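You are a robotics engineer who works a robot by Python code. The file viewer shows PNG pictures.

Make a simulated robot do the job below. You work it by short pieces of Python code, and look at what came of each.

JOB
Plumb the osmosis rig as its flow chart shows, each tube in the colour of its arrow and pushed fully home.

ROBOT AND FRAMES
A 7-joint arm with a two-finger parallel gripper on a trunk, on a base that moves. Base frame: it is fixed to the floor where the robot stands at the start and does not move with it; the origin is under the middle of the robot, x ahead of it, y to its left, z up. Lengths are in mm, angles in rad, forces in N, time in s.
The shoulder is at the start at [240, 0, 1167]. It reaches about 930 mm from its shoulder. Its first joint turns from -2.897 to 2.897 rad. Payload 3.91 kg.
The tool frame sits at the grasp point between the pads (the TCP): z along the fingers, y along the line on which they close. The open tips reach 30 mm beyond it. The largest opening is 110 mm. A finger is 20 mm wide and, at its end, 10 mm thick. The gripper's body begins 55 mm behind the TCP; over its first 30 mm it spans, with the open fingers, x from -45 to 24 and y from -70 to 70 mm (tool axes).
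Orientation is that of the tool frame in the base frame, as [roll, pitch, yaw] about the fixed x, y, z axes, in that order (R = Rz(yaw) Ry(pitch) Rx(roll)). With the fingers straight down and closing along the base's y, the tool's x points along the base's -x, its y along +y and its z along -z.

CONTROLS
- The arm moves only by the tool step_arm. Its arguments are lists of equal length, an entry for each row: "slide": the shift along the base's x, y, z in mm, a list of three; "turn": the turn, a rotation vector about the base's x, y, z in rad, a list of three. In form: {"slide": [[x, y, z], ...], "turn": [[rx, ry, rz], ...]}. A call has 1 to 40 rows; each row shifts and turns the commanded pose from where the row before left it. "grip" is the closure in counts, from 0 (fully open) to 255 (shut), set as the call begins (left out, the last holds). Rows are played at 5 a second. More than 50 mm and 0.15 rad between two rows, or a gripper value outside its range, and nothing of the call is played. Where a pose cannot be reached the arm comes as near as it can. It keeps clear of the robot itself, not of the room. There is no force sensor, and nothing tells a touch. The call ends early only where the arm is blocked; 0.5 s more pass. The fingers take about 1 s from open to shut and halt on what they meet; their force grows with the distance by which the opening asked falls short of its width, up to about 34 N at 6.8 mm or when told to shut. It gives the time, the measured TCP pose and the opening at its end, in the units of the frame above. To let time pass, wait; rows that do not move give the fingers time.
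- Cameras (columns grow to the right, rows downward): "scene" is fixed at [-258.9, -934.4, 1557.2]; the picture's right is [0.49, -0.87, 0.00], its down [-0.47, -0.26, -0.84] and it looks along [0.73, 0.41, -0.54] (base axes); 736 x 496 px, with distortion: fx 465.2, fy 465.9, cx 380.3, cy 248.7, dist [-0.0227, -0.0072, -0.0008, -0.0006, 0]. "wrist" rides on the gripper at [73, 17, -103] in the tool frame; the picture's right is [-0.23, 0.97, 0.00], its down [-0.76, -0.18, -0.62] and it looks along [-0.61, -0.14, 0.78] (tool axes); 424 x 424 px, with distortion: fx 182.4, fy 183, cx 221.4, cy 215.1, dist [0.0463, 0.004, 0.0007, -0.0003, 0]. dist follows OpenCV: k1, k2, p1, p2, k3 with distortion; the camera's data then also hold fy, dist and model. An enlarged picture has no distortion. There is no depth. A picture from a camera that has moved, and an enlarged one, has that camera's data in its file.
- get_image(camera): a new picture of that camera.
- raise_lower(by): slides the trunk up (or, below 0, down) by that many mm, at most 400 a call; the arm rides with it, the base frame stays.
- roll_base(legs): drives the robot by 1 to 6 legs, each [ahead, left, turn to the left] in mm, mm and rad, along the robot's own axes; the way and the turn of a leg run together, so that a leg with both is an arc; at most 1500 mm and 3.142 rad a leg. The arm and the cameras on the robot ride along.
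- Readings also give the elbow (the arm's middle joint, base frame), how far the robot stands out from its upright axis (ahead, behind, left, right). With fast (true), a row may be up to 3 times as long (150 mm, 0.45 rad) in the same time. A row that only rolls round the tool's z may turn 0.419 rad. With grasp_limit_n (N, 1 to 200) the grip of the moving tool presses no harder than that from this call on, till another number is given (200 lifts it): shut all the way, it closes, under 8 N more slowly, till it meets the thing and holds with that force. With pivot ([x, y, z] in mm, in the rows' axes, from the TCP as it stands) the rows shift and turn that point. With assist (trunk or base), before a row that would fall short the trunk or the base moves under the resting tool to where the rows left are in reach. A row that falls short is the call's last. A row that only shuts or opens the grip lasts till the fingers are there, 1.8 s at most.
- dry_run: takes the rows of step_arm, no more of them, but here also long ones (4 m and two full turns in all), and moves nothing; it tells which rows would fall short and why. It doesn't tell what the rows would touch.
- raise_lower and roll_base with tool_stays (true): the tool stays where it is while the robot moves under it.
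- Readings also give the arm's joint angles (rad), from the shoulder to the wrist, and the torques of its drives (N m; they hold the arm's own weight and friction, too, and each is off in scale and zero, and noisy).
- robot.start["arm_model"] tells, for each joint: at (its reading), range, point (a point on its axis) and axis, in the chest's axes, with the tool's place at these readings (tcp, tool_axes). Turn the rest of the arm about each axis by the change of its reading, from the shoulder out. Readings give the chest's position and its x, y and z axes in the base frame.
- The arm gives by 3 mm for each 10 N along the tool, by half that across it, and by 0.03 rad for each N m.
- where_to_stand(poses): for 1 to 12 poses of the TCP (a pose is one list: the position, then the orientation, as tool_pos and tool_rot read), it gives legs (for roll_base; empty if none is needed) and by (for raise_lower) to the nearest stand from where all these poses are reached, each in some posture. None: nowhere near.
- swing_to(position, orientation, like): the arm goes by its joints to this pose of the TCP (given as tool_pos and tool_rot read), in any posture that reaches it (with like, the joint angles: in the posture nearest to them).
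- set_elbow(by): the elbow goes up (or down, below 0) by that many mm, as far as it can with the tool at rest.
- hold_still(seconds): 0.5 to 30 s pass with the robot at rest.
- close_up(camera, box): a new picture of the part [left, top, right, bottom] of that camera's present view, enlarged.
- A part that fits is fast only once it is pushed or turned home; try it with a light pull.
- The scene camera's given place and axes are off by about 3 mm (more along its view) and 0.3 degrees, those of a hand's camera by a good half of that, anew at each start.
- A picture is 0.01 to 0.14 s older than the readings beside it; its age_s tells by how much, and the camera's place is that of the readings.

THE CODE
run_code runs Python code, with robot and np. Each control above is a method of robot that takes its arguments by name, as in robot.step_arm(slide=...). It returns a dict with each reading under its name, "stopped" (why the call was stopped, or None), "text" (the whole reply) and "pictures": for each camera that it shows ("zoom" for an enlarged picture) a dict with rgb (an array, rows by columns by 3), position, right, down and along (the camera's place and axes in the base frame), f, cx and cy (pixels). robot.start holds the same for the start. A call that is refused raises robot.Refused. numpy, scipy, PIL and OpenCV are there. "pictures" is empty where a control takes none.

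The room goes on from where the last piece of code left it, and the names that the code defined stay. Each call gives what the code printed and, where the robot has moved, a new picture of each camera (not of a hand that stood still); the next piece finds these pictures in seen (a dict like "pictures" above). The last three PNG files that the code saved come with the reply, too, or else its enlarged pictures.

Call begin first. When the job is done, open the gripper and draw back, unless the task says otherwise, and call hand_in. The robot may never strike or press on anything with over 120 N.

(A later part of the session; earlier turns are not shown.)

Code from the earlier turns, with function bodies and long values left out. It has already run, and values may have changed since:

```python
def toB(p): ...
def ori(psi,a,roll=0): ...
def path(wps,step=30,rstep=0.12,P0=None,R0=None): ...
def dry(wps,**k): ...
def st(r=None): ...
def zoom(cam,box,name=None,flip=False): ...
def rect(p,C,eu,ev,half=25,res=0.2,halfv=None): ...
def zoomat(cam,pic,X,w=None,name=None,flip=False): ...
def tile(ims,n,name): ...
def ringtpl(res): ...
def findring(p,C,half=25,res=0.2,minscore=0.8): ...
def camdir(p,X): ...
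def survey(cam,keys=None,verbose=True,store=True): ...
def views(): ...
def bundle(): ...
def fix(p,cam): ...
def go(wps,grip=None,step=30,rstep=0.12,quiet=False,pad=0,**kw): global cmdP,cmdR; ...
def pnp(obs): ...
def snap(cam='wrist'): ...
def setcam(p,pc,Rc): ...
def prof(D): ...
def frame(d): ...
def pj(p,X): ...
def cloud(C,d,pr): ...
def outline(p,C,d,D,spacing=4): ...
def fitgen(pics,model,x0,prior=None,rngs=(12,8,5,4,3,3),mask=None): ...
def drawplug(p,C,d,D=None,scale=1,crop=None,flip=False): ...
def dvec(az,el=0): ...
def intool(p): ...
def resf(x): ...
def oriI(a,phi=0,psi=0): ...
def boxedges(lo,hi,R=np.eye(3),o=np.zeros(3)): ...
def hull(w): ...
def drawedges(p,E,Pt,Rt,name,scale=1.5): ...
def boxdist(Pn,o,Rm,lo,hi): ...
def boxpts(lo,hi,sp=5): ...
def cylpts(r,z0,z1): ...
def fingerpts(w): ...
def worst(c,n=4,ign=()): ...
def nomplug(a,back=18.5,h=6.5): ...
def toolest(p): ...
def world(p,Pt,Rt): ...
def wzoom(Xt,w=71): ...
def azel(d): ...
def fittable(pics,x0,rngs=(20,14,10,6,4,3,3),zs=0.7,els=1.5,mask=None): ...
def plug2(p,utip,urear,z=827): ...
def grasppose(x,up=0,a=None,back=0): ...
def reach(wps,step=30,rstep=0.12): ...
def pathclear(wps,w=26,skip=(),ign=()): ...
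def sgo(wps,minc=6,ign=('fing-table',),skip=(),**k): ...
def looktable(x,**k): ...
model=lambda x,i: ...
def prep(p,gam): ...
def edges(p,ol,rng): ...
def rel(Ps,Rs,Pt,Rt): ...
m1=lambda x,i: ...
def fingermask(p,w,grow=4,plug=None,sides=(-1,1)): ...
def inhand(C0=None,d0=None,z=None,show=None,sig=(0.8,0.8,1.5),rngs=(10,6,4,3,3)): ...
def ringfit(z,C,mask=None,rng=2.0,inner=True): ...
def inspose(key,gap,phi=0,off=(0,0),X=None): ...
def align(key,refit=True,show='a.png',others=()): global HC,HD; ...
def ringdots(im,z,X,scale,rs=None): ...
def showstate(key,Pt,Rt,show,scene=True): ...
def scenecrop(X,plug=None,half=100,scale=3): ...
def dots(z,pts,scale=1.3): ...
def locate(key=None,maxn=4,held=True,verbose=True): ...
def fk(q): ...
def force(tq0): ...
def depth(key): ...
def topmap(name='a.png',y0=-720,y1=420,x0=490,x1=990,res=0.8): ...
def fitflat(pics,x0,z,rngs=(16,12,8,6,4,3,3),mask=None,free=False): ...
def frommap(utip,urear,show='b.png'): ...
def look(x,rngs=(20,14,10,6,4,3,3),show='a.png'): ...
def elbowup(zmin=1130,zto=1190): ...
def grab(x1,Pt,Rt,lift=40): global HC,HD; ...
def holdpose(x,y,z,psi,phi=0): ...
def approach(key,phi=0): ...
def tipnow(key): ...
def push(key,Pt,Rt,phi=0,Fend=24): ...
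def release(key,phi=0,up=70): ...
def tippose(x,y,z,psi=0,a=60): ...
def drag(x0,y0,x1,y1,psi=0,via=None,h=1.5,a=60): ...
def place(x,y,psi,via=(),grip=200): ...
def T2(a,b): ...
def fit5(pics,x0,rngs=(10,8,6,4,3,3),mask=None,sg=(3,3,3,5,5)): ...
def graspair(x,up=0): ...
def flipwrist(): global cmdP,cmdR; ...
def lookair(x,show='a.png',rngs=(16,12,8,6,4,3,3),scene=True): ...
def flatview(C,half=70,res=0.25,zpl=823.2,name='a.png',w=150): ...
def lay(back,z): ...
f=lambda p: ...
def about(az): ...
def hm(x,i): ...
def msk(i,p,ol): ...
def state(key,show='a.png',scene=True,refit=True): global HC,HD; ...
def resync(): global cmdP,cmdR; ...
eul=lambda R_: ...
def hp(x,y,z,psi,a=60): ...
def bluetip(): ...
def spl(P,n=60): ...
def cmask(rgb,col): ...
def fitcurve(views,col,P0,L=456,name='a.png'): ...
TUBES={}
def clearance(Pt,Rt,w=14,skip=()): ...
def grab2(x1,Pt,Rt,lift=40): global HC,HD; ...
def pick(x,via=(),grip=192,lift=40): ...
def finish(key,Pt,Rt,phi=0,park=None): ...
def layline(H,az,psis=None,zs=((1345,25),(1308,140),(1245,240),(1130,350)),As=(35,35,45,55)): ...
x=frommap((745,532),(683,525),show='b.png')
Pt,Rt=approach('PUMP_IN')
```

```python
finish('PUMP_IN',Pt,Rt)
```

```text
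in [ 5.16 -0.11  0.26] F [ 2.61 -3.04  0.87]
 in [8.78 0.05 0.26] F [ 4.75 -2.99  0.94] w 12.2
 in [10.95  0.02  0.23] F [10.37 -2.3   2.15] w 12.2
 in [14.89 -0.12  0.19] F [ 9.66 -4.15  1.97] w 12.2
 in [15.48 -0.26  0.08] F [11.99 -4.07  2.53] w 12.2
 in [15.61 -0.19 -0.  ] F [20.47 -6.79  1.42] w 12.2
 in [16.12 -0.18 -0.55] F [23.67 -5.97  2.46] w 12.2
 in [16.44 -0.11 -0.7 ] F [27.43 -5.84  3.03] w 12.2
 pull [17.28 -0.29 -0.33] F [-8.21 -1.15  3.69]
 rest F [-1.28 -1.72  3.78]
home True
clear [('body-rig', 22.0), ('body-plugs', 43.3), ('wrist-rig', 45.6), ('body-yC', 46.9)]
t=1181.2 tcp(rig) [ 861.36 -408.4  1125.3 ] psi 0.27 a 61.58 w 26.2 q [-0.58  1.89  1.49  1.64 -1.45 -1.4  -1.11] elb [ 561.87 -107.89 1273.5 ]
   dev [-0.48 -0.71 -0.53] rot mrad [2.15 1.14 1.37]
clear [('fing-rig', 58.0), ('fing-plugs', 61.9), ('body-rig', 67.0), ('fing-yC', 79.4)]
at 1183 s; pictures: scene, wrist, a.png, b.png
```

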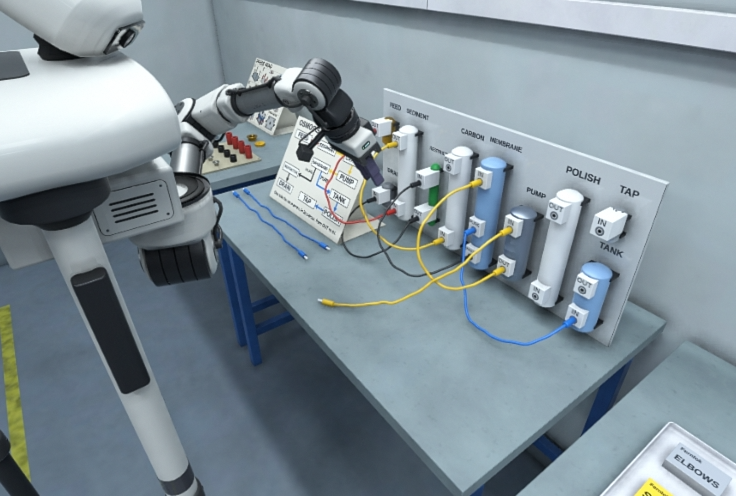

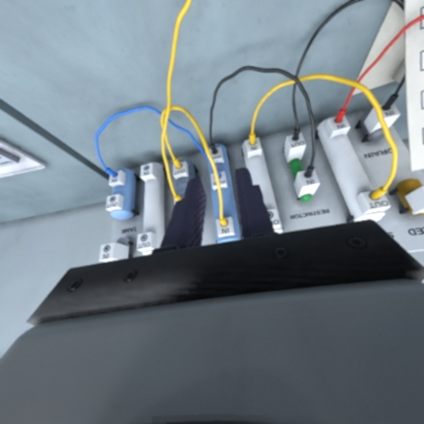

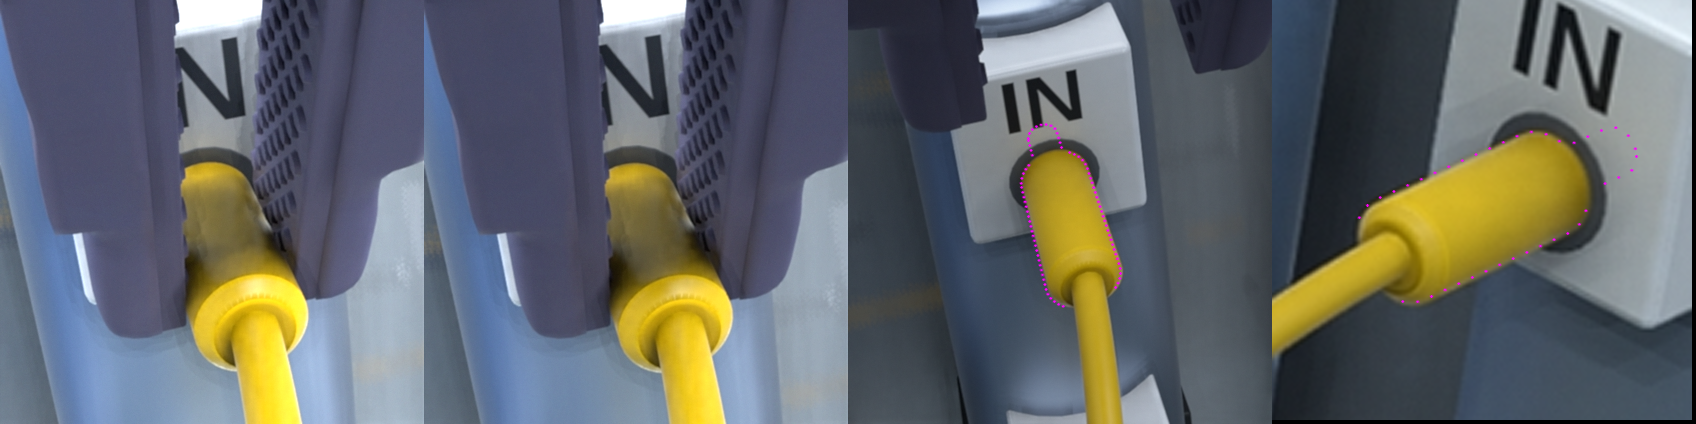

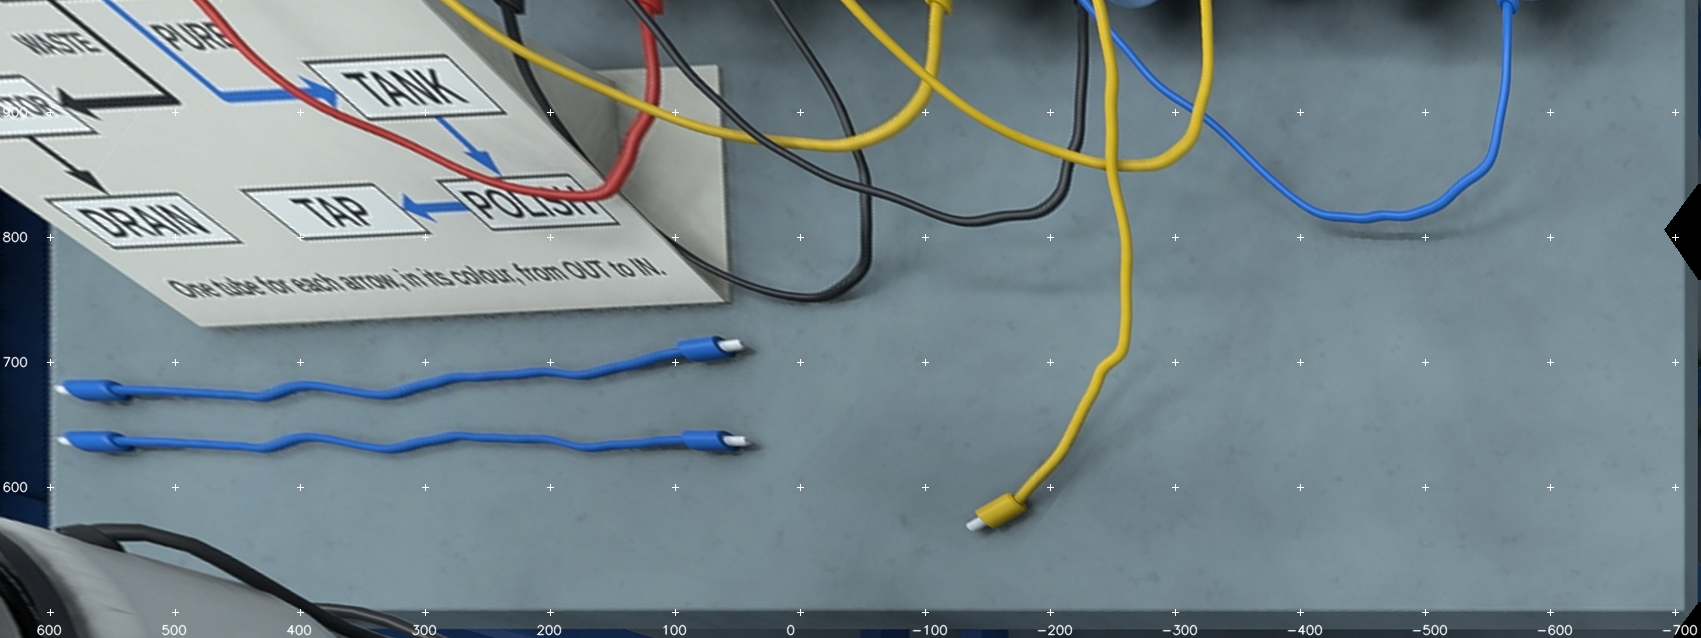

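```python
x=frommap((967,527),(1021,502),show='b.png')
via=[(toB([590,-230,1100]),ori(60,60))]
if not reach(via+[grasppose(x,120,back=10),grasppose(x,0)]):
    sgo([(toB([620,-430,1170]),ori(0,60))],step=35,pad=1); elbowup(1250,1290); flipwrist()
pick(x,via=via)
```

```text
scene plug [ 573.64 -151.14  827.    119.37    0.  ] [(56, 0.57)] init [ 574.07 -150.6   827.    114.84    0.  ]
would fall short: row 17, 18, 19, 20, 21, 22, 23 (row 17: joint 2, 7 at its end (1 is at the shoulder); short by 8.0 mm and 0.052 rad; another posture of the arm reaches the last pose; with assist the robot looks for a place from which the rows are in reach)
clear [('fing-yC', 161.7), ('fing-plugs', 233.9), ('body-yC', 240.4), ('fing-kB', 245.4)]
t=1185.1 tcp(rig) [ 619.45 -428.62 1169.9 ] psi -0.13 a 59.92 w 26.2 q [-0.73  1.95  1.11  2.31 -1.63 -1.68 -1.64] elb [ 525.78  -71.75 1308.8 ]
   dev [-0.55  1.38 -0.1 ] rot mrad [ 5.7  -1.42 -2.29]
[-0.73  1.95  1.11  2.31  1.51  1.68  1.51]
t=1190.7 tcp(rig) [ 620.57 -429.66 1170.  ] psi 0.04 a 60.21 w 26.2 q [-0.74  1.96  1.11  2.3   1.5   1.66  1.51] elb [ 524.5   -69.58 1307.7 ]
clear [('wrist-yC', 56.5), ('cam-yC', 79.7), ('body-kB', 80.4), ('cam-table', 91.4)]
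t=1195.8 tcp(rig) [ 589.21 -175.83  877.2 ] psi 119.34 a 59.86 w 27.1 q [-1.    1.76  2.    2.19  1.6   1.63 -0.1 ] elb [ 481.62   13.59 1216.6 ]
   dev [0.3  2.45 0.72] rot mrad [ 1.84  1.62 -0.51]
plug [ 573.76 -150.51  826.3   119.41    0.  ] [(110, 0.47)] free [ 574.41 -152.06  827.57  119.34   -0.7 ] [(110, 0.17)]
plug [ 574.43 -152.27  825.93  119.32   -0.63] [(107, 0.13)]
touch F [-0.82  0.73  0.46]
width 12.5
t=1199.8 tcp(rig) [ 587.33 -175.78  893.  ] psi 118.82 a 61.12 w 12.5 q [-1.03  1.8   1.96  2.22  1.57  1.63 -0.08] elb [ 472.39   20.68 1231.1 ]
   dev [ 0.64 -0.15  0.58] rot mrad [-1.49 -1.5  -4.7 ]
inhand along,up,pitch,y,yaw [ 0.43 -1.17  0.02  0.32 -0.08] [(50, 0.25)]
at 1200 s; pictures: scene, wrist, b.png, a.png
```

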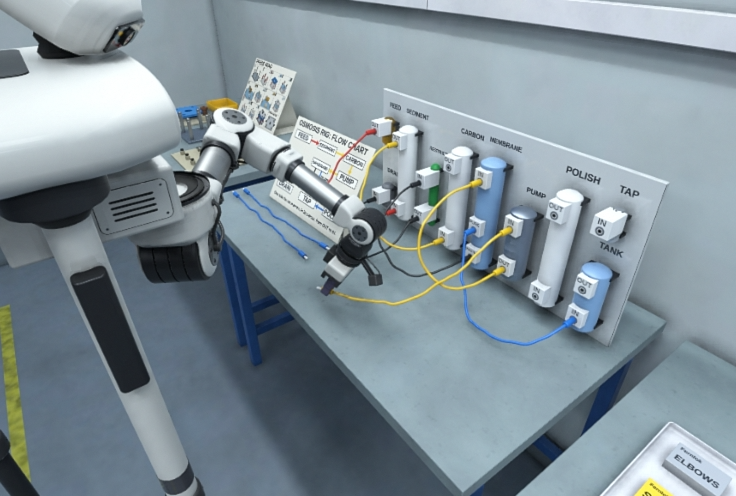

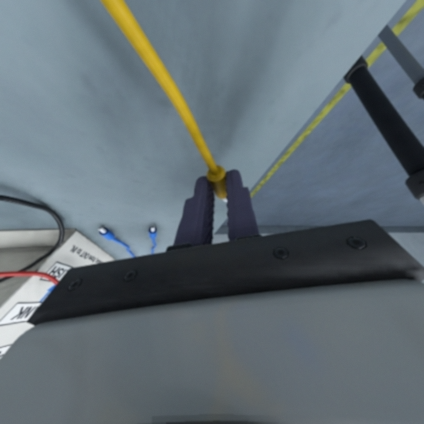

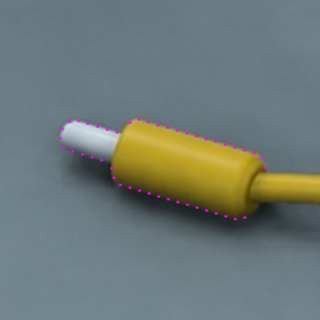

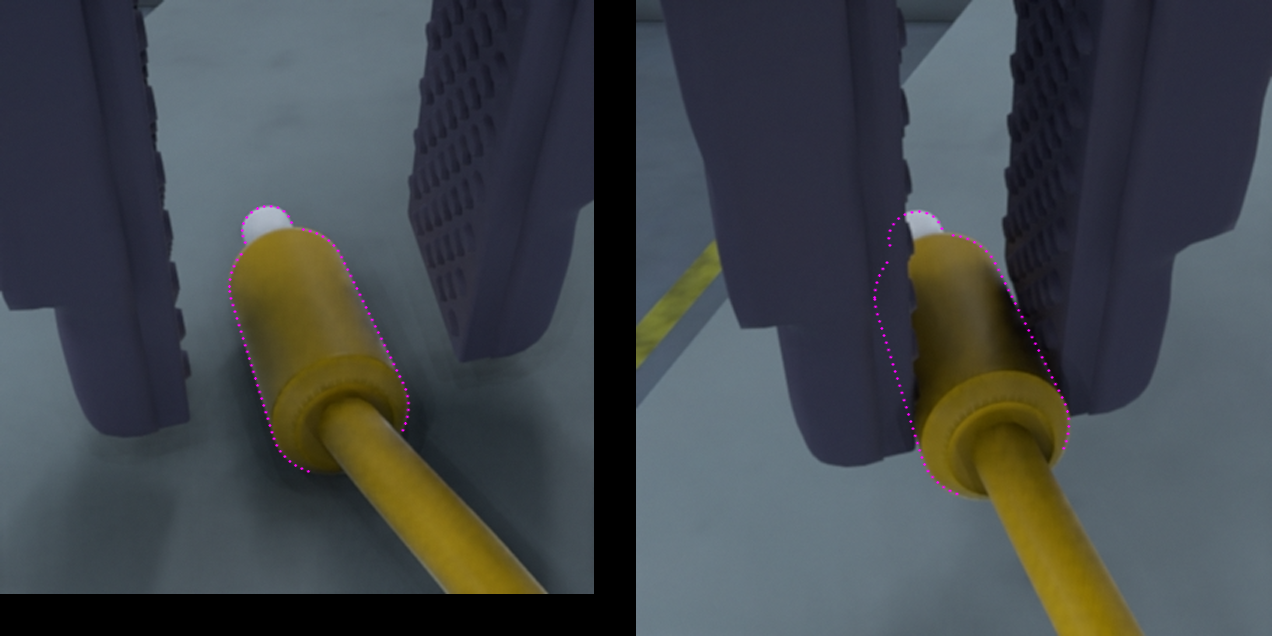

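```python
sgo([hp(575,-180,980,100),hp(630,-210,1170,70),hp(770,-200,1205,30),hp(860,-197,1150,8),inspose('CAR_OUT',22)],step=15,rstep=0.08,pad=1)
Pt,Rt=approach('CAR_OUT')
```

```text
clear [('fing-rig', 39.7), ('body-rig', 65.5), ('wrist-yC', 68.1), ('fing-yC', 74.7)]
t=1209.1 tcp(rig) [ 866.21 -196.22 1134.9 ] psi 0.58 a 60.09 w 12.5 q [-1.    1.72  1.32  1.7   1.73  1.4   2.41] elb [ 479.36   14.02 1225.5 ]
   dev [ 0.51  0.63 -0.35] rot mrad [-0.52  1.29  8.77]
inhand along,up,pitch,y,yaw [-0.09 -0.68  0.7   0.49  0.29] [(46, 0.21)]
  locate CAR_OUT(73: 0.6 0.3) POL_IN(270: 1.3 0.4) shift [-0.23 -0.48 -0.15]
  tip - port [-23.4    2.16   0.03] az,el [0.84 0.58] w 12.5
inhand along,up,pitch,y,yaw [ 0.02 -0.65  0.92  0.49  0.3 ] [(48, 0.28)]
  locate CAR_OUT(44: -0.3 0.9) shift [-0.26  0.28 -0.62]
  tip - port [-2.11 -0.37  0.16] az,el [-0.29  0.38] w 12.5
at 1210 s; pictures: scene, wrist, a.png
```

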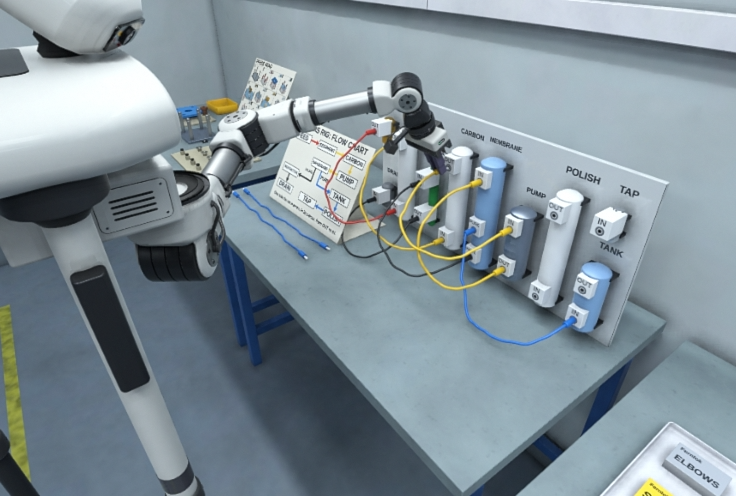

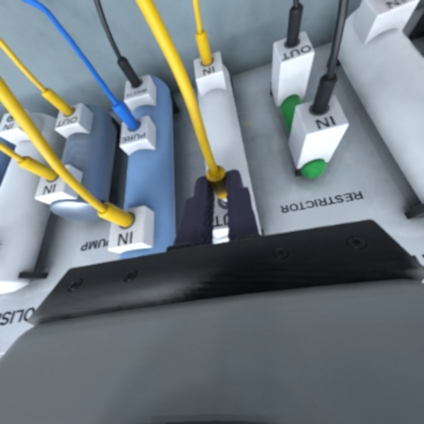

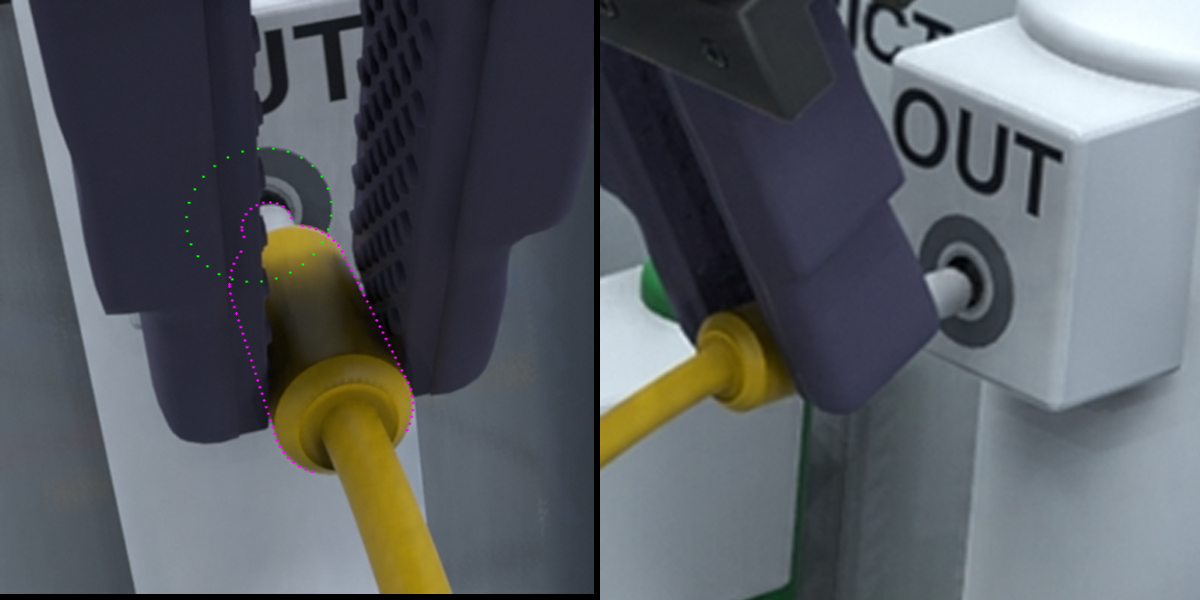

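```python
finish('CAR_OUT',Pt,Rt)
```

```text
in [6.78 0.88 0.29] F [ 2.56 -1.77  0.65]
 in [9.77 0.43 1.15] F [ 7.42 -2.85  1.06] w 12.1
 in [13.75  0.38  0.44] F [11.61 -2.06 -0.83] w 12.1
 in [14.41  0.88 -0.2 ] F [11.62 -1.26  2.19] w 12.1
 in [14.66  0.58  0.18] F [20.98 -1.28  1.21] w 12.1
 in [15.42  0.5  -0.12] F [24.47 -3.06  3.28] w 12.1
 pull [15.12  0.77  0.02] F [-3.17 -3.18 -0.16]
 pull [15.23  0.89 -0.04] F [-7.32 -2.97 -0.39]
 rest F [-0.6  -2.91  0.42]
home True
clear [('body-rig', 28.3), ('wrist-rig', 65.4), ('fing-plugs', 68.0), ('fing-yC', 71.5)]
t=1221.2 tcp(rig) [ 856.93 -198.22 1204.3 ] psi -0.31 a 60.89 w 26.0 q [-0.97  1.82  1.22  1.61  1.63  1.5   2.46] elb [ 485.25    1.1  1261.9 ]
   dev [-0.38 -0.04 -1.45] rot mrad [ 1.29 -1.55  2.95]
clear [('fing-rig', 62.2), ('fing-plugs', 63.7), ('fing-yC', 98.4), ('body-rig', 106.4)]
at 1223 s; pictures: scene, wrist, a.png, b.png
```

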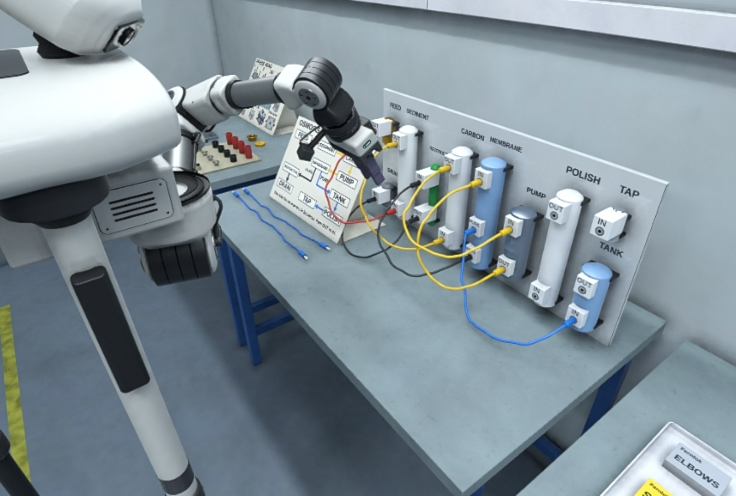

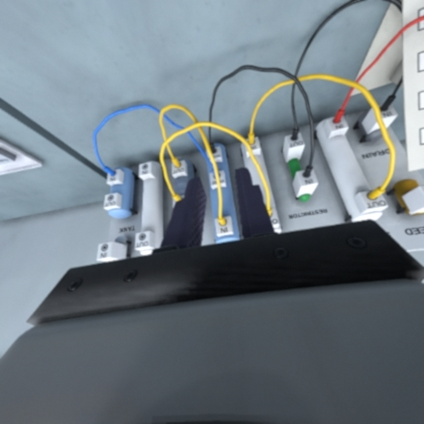

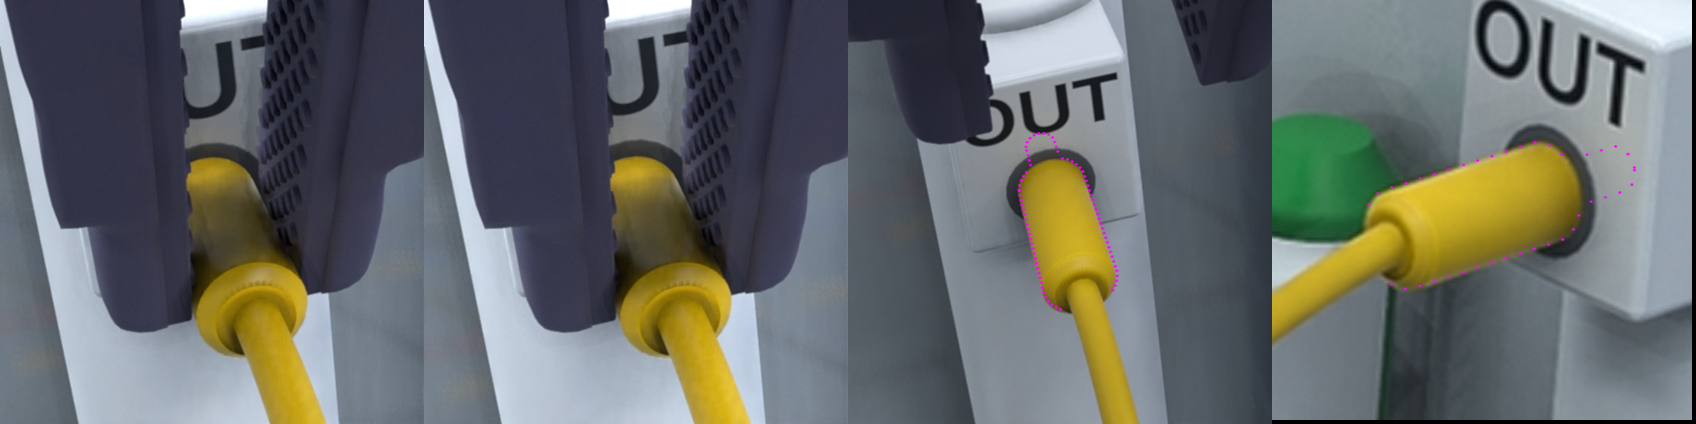

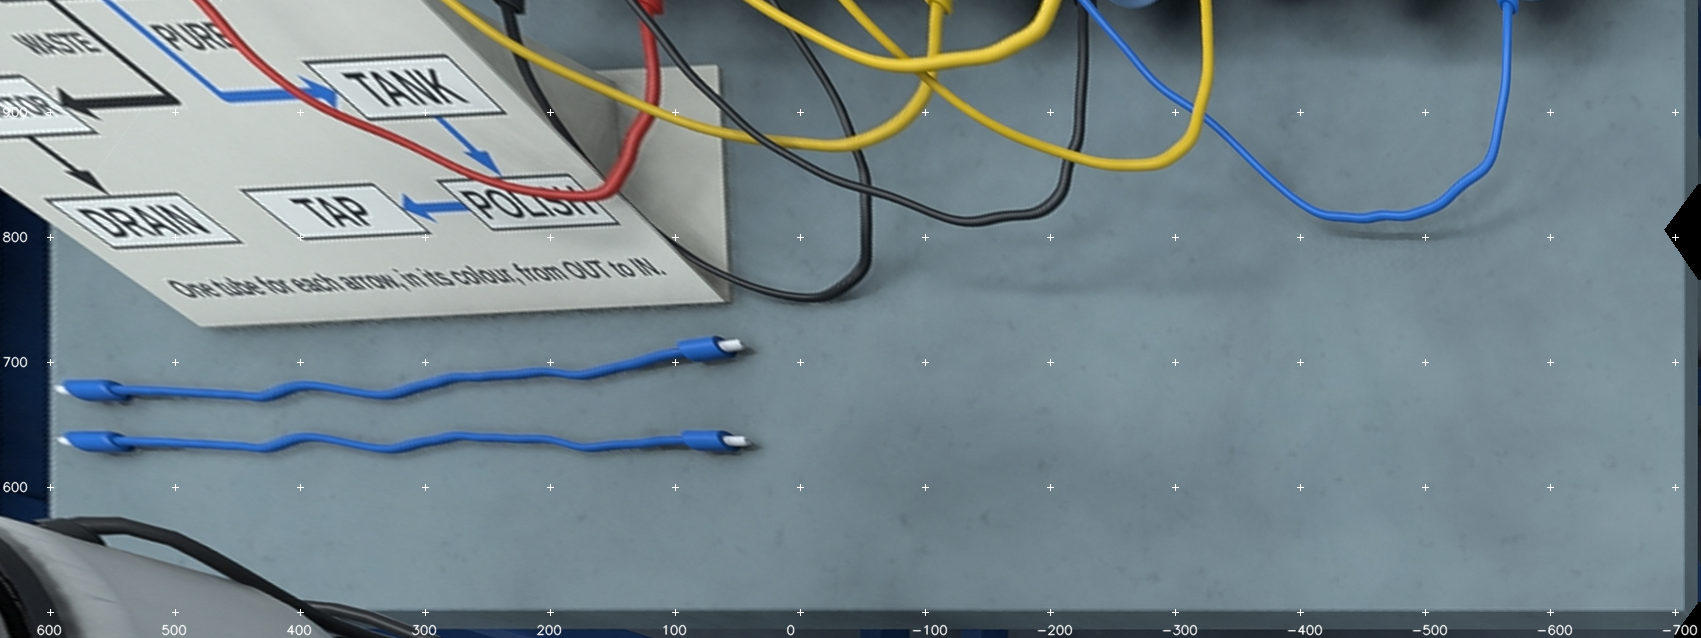

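```python
vs=[fix(zoom('scene',[370,140,550,290]),'scene'),fix(zoom('wrist',[120,60,320,260]),'wrist')]
TUBES['yB']=fitcurve(vs,'y',[(899,-197,1110),(790,-215,1075),(735,-290,1030),(780,-385,1010),(899,-407,1030)],name='c.png')
print(np.round(TUBES['yB'][::5]).astype(int).tolist())
x=frommap((746,442),(684,440),show='b.png')
sgo([(toB([620,-430,1170]),ori(0,60))],step=35,pad=1); elbowup(1250,1290); flipwrist()
pick(x,via=[(toB([600,-60,1150]),ori(-50,60))])
```

```text
[[899, -197, 1110], [862, -198, 1098], [828, -202, 1082], [796, -211, 1063], [766, -227, 1043], [745, -253, 1024], [741, -288, 1010], [751, -326, 1001], [769, -360, 997], [797, -384, 1001], [833, -397, 1011], [871, -403, 1022]]
scene plug [636.14  54.04 827.   -90.78   0.  ] [(36, 0.18)] init [635.61  57.73 827.   -91.85   0.  ]
clear [('fing-yC', 161.7), ('fing-yB', 167.6), ('fing-plugs', 233.9), ('body-yC', 240.4)]
t=1225.0 tcp(rig) [ 619.16 -429.95 1170.2 ] psi 0.33 a 60.03 w 26.0 q [-0.74  1.97  1.12  2.3   1.5   1.66  1.5 ] elb [ 522.5   -70.25 1314.4 ]
   dev [-0.84  0.05  0.2 ] rot mrad [3.98 0.61 5.7 ]
[-0.74  1.97  1.12  2.3  -1.64 -1.66 -1.64]
t=1230.7 tcp(rig) [ 619.59 -430.42 1169.6 ] psi -0.02 a 60.21 w 26.0 q [-0.72  1.93  1.11  2.3  -1.62 -1.7  -1.64] elb [ 528.91  -70.92 1300.7 ]
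clear [('body-red', 46.1), ('fing-red', 70.8), ('wrist-red', 71.8), ('body-chart', 91.4)]
t=1236.3 tcp(rig) [635.12  85.85 875.9 ] psi -90.66 a 59.80 w 27.0 q [-1.58  1.3   1.52  1.39 -1.81 -1.68  1.76] elb [ 288.88   79.86 1064.7 ]
   dev [-1.44  0.67 -0.58] rot mrad [-3.36  3.15  2.04]
t=1237.6 tcp(rig) [635.4   85.97 875.9 ] psi -90.72 a 60.03 w 27.0 q [-1.51  1.69  2.01  1.39 -2.31 -1.32  1.95] elb [ 316.87   88.   1188.9 ]
   dev [-1.17  0.79 -0.58]
plug [637.91  55.1  826.3  -90.78   0.  ] [(109, 0.15)] free [637.92  55.12 826.3  -90.82  -0.44] [(109, 0.14)]
plug [636.42  55.01 826.4  -90.94  -0.37] [(107, 0.16)]
touch F [-1.46 -0.63  1.77]
width 12.7
t=1241.9 tcp(rig) [640.56  79.93 892.6 ] psi -91.18 a 60.38 w 12.7 q [-1.5   1.72  2.    1.41 -2.33 -1.33  1.94] elb [ 318.29   89.5  1199.8 ]
   dev [ 1.16 -1.18  1.15] rot mrad [-1.28 -3.06 -1.69]
inhand along,up,pitch,y,yaw [ 0.24  0.56  0.2   0.09 -0.58] [(50, 0.21)]
at 1242 s; pictures: scene, wrist, c.png, b.png, a.png
```

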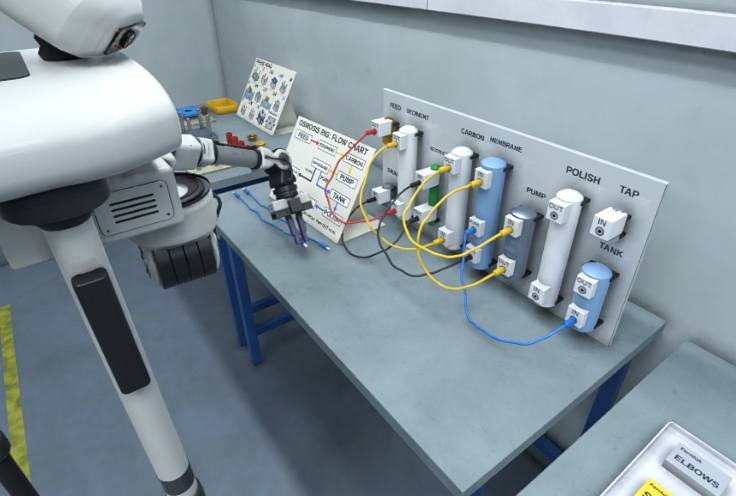

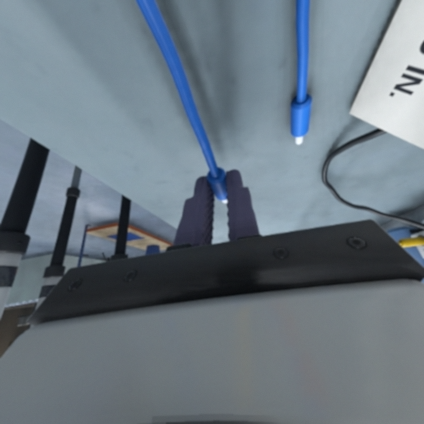

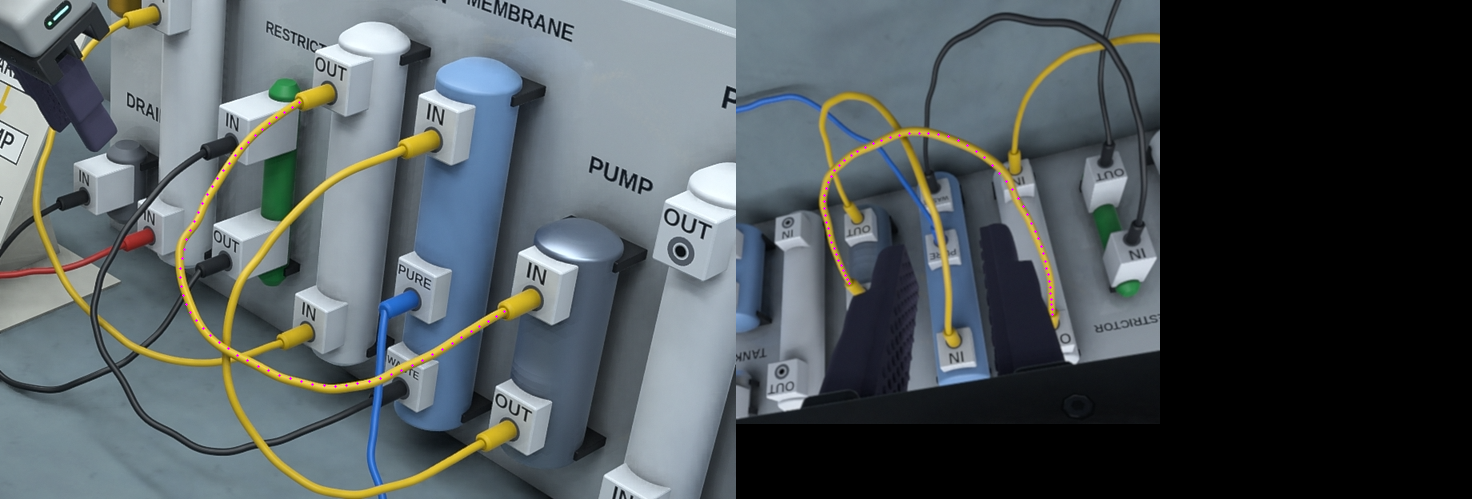

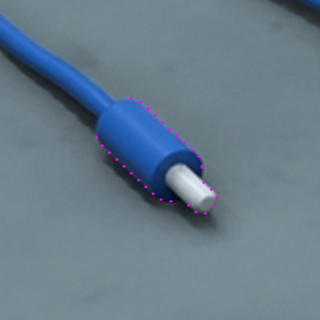

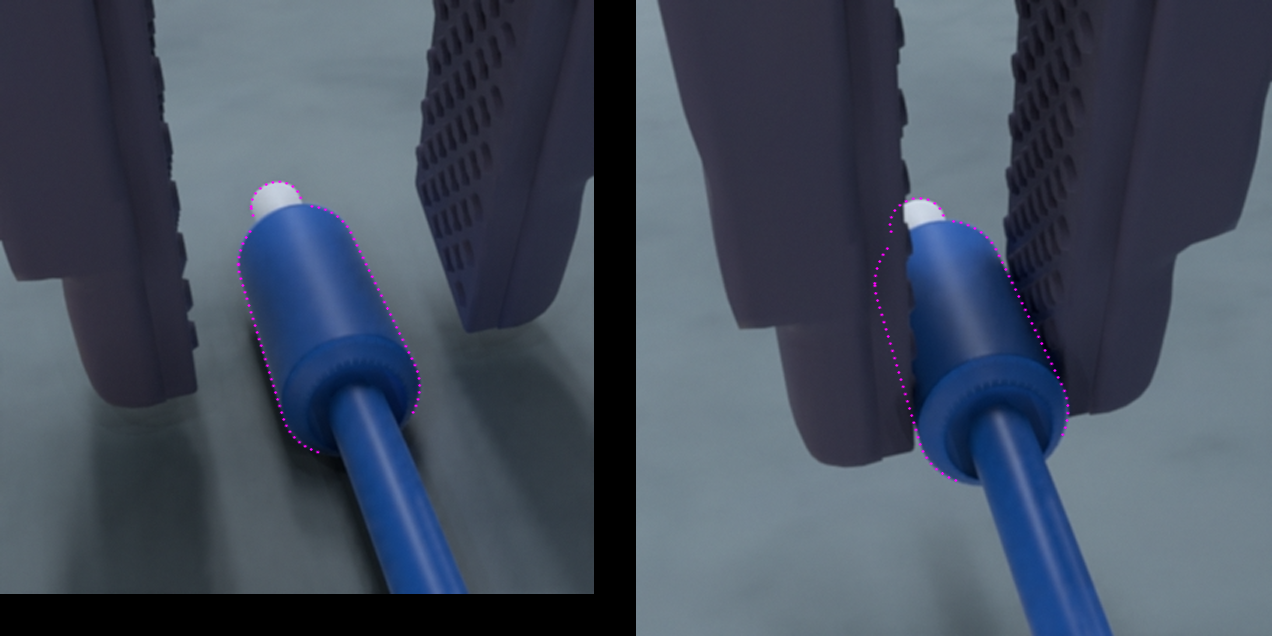

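```python
sgo([hp(608,0,980,-92),hp(595,-150,1060,-90),hp(600,-600,1060,-86)],step=16,rstep=0.07,pad=2)
topmap('b.png',x0=480,y1=640)
```

```text
clear [('body-red', 42.8), ('wrist-red', 72.0), ('fing-red', 76.7), ('body-chart', 96.4)]
t=1252.8 tcp(rig) [ 601.56 -575.09 1085.4 ] psi -86.36 a 59.92 w 12.6 q [-0.57  1.88  1.44  2.15 -1.85 -0.98 -0.1 ] elb [ 569.4  -112.11 1275.9 ]
   dev [ 3.49 -1.4   1.48] rot mrad [-1.36 -0.61 -6.31]
at 1253 s; pictures: scene, wrist, b.png
```

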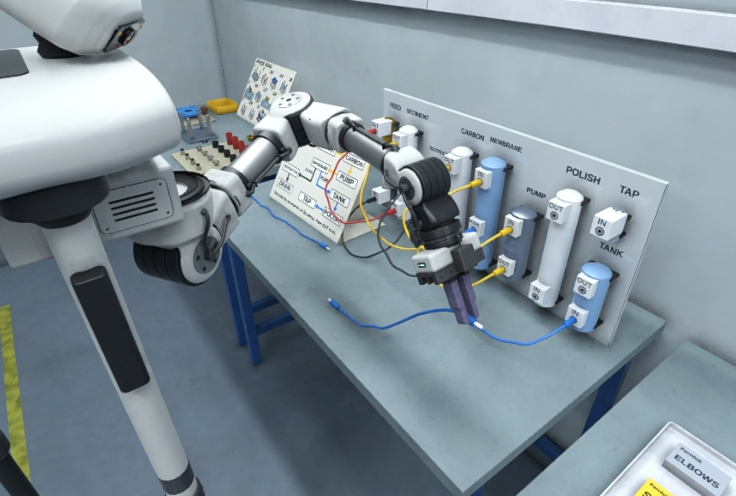

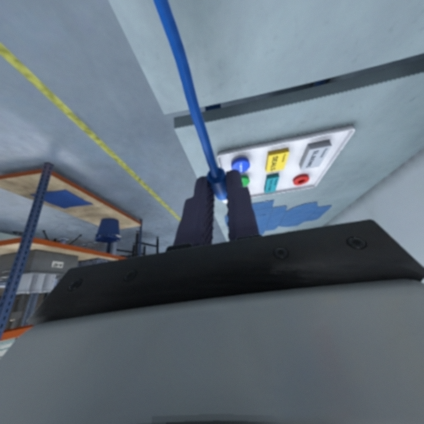

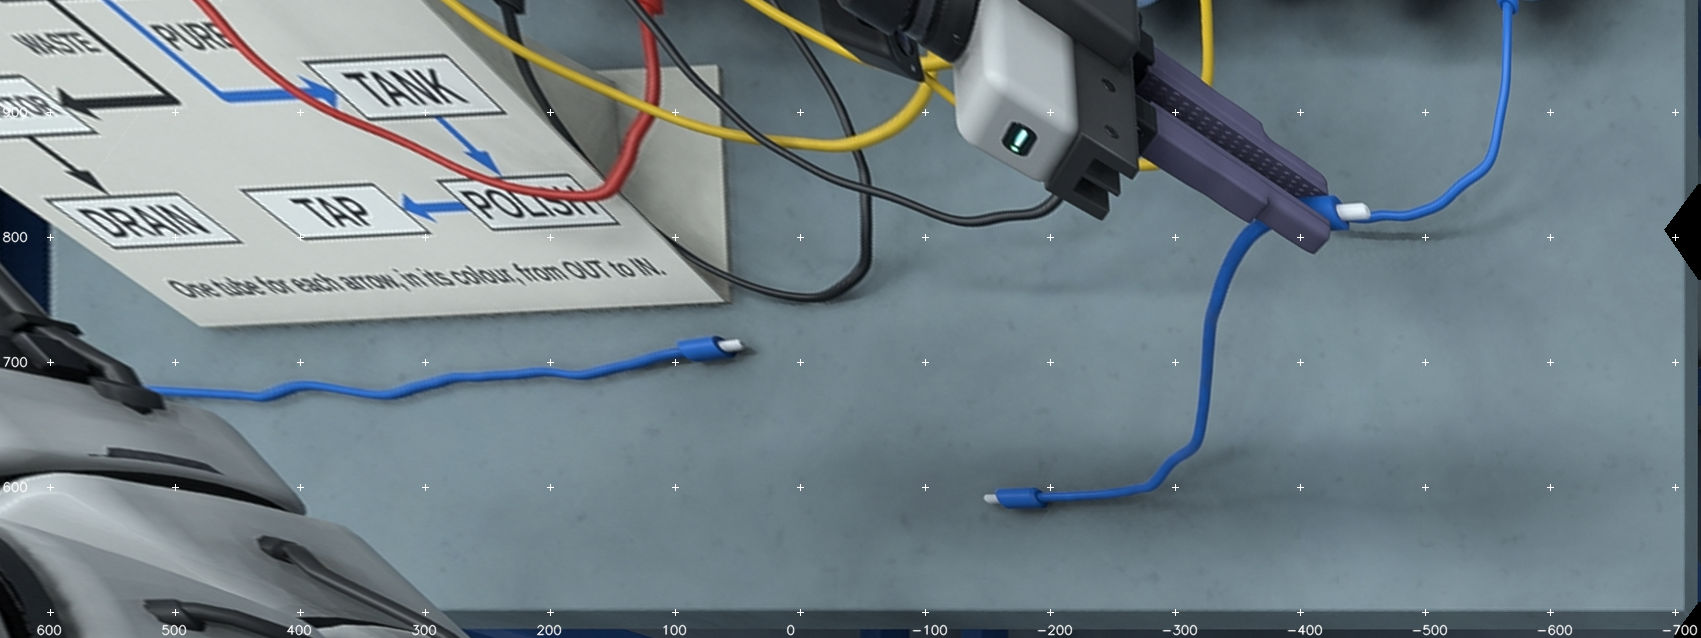

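```python
sgo([hp(740,-640,1050,-58),hp(840,-625,1020,-24),hp(880,-610,990,-5),inspose('TANK_OUT',22)],step=14,rstep=0.07,pad=1)
Pt,Rt=approach('TANK_OUT')
topmap('b.png',x0=480,y1=640)
```

```text
clear [('fing-rig', 39.3), ('body-rig', 58.3), ('fing-plugs', 68.0), ('wrist-rig', 75.0)]
t=1258.5 tcp(rig) [ 866.76 -606.89 1004.7 ] psi 0.52 a 59.98 w 12.7 q [-0.04  1.82  1.83  1.33 -1.36 -1.24 -1.37] elb [ 613.13 -282.96 1236.7 ]
   dev [ 1.3  -0.39  0.73] rot mrad [-2.22 -3.9  -0.95]
inhand along,up,pitch,y,yaw [ 0.48  0.23  0.26  0.05 -0.42] [(42, 0.18)]
  locate TANK_OUT(37: 0.4 0.1) POL_IN(270: 0.3 0.3) shift [-0.14 -0.34 -0.08]
  tip - port [-20.04  -0.67   0.79] az,el [0.09 0.22] w 12.7
inhand along,up,pitch,y,yaw [ 0.15  0.69  0.25  0.19 -0.27] [(42, 0.35)]
  locate TANK_OUT(50: 0.2 0.3) POL_IN(270: -0.8 0.9) shift [-1.03  0.    0.24]
  tip - port [-4.01 -0.22  0.37] az,el [ 0.15 -0.18] w 12.7
at 1260 s; pictures: scene, wrist, a.png, b.png
```

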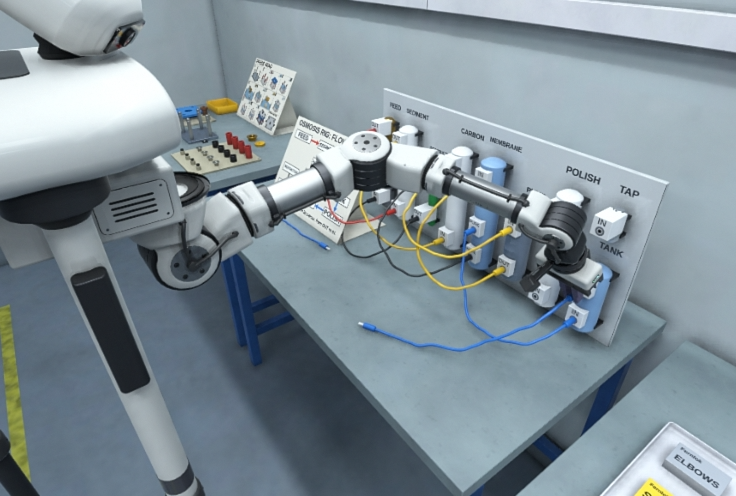

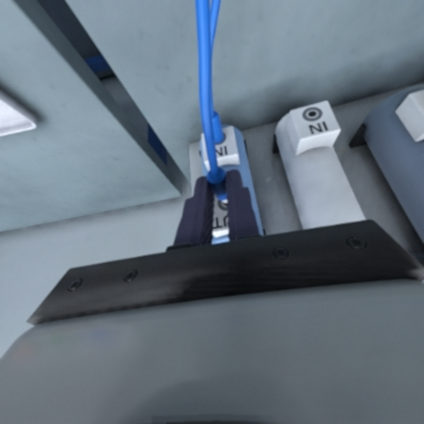

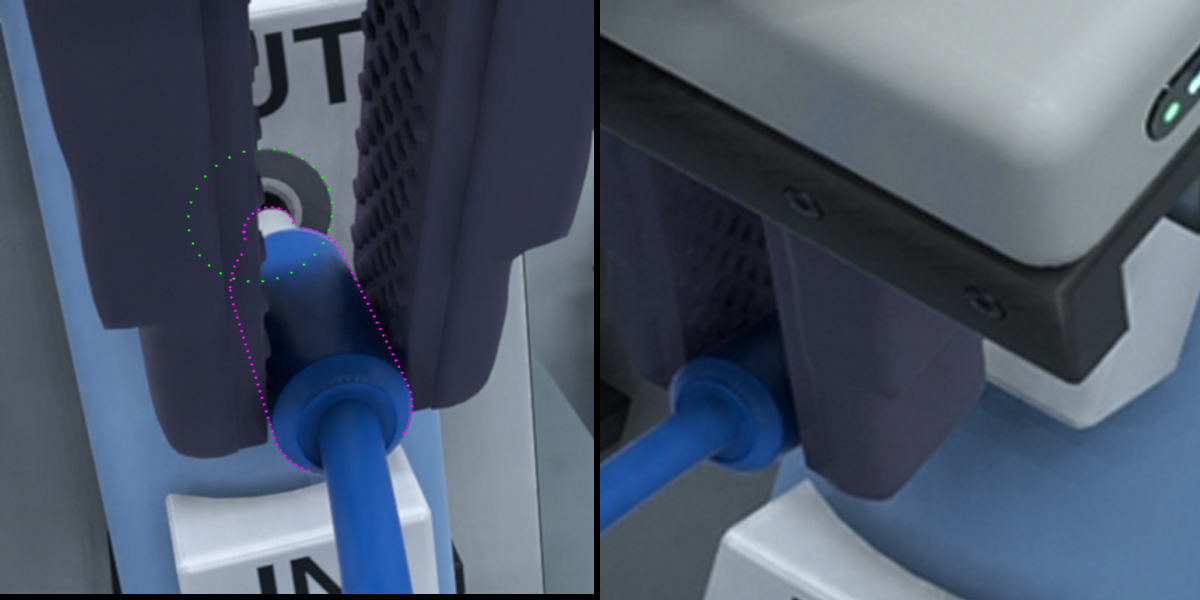

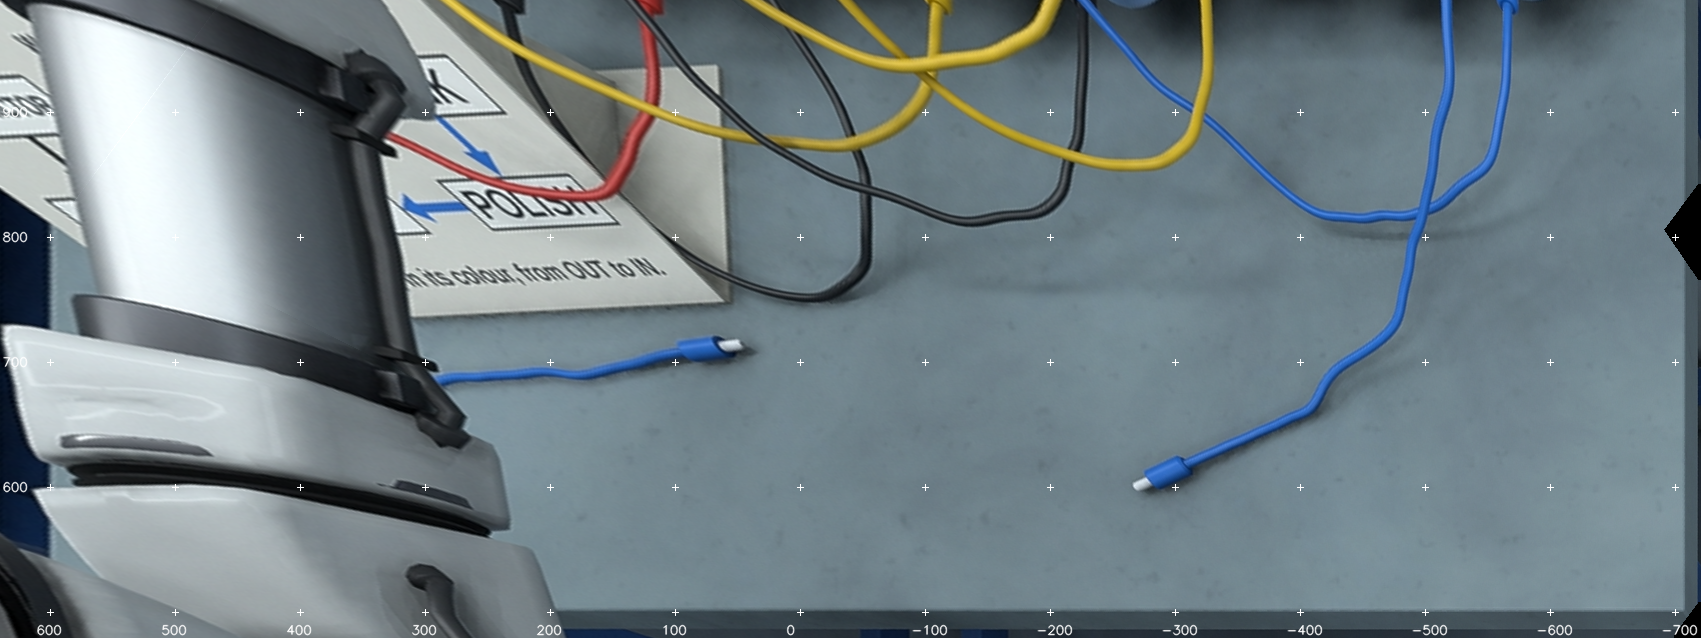

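```python
finish('TANK_OUT',Pt,Rt)
```

```text
in [ 5.37  0.33 -0.56] F [ 3.7  -2.52  0.47]
 in [ 8.82 -0.01  0.06] F [ 3.96 -1.91  0.95] w 12.6
 in [10.73 -0.17  0.28] F [11.96 -4.25  0.54] w 12.6
 in [14.39 -0.28  0.38] F [ 8.93 -2.22  1.23] w 12.6
 in [14.69 -0.16  0.32] F [15.37 -4.23  0.15] w 12.6
 in [14.79 -0.13  0.22] F [18.24 -4.21  0.7 ] w 12.6
 in [14.87 -0.06  0.09] F [24.92 -6.93  0.77] w 12.6
 pull [14.79 -0.13  0.16] F [ 0.37 -0.54  0.38]
 pull [14.9  -0.02 -0.01] F [-6.54  1.27  0.68]
 rest F [-2.29  0.75  1.09]
home True
clear [('body-rig', 21.8), ('wrist-rig', 38.7), ('fing-plugs', 65.0), ('fing-bA', 70.3)]
t=1271.6 tcp(rig) [ 856.73 -606.93 1073.7 ] psi 0.44 a 59.98 w 26.3 q [-0.06  1.91  1.76  1.35 -1.44 -1.32 -1.33] elb [ 603.98 -277.8  1274.9 ]
   dev [-0.06 -1.54  0.86] rot mrad [ 0.69 -4.54  1.66]
clear [('body-rig', 59.2), ('fing-plugs', 60.8), ('fing-rig', 62.4), ('wrist-rig', 87.6)]
at 1275 s; pictures: scene, wrist, a.png, b.png
```

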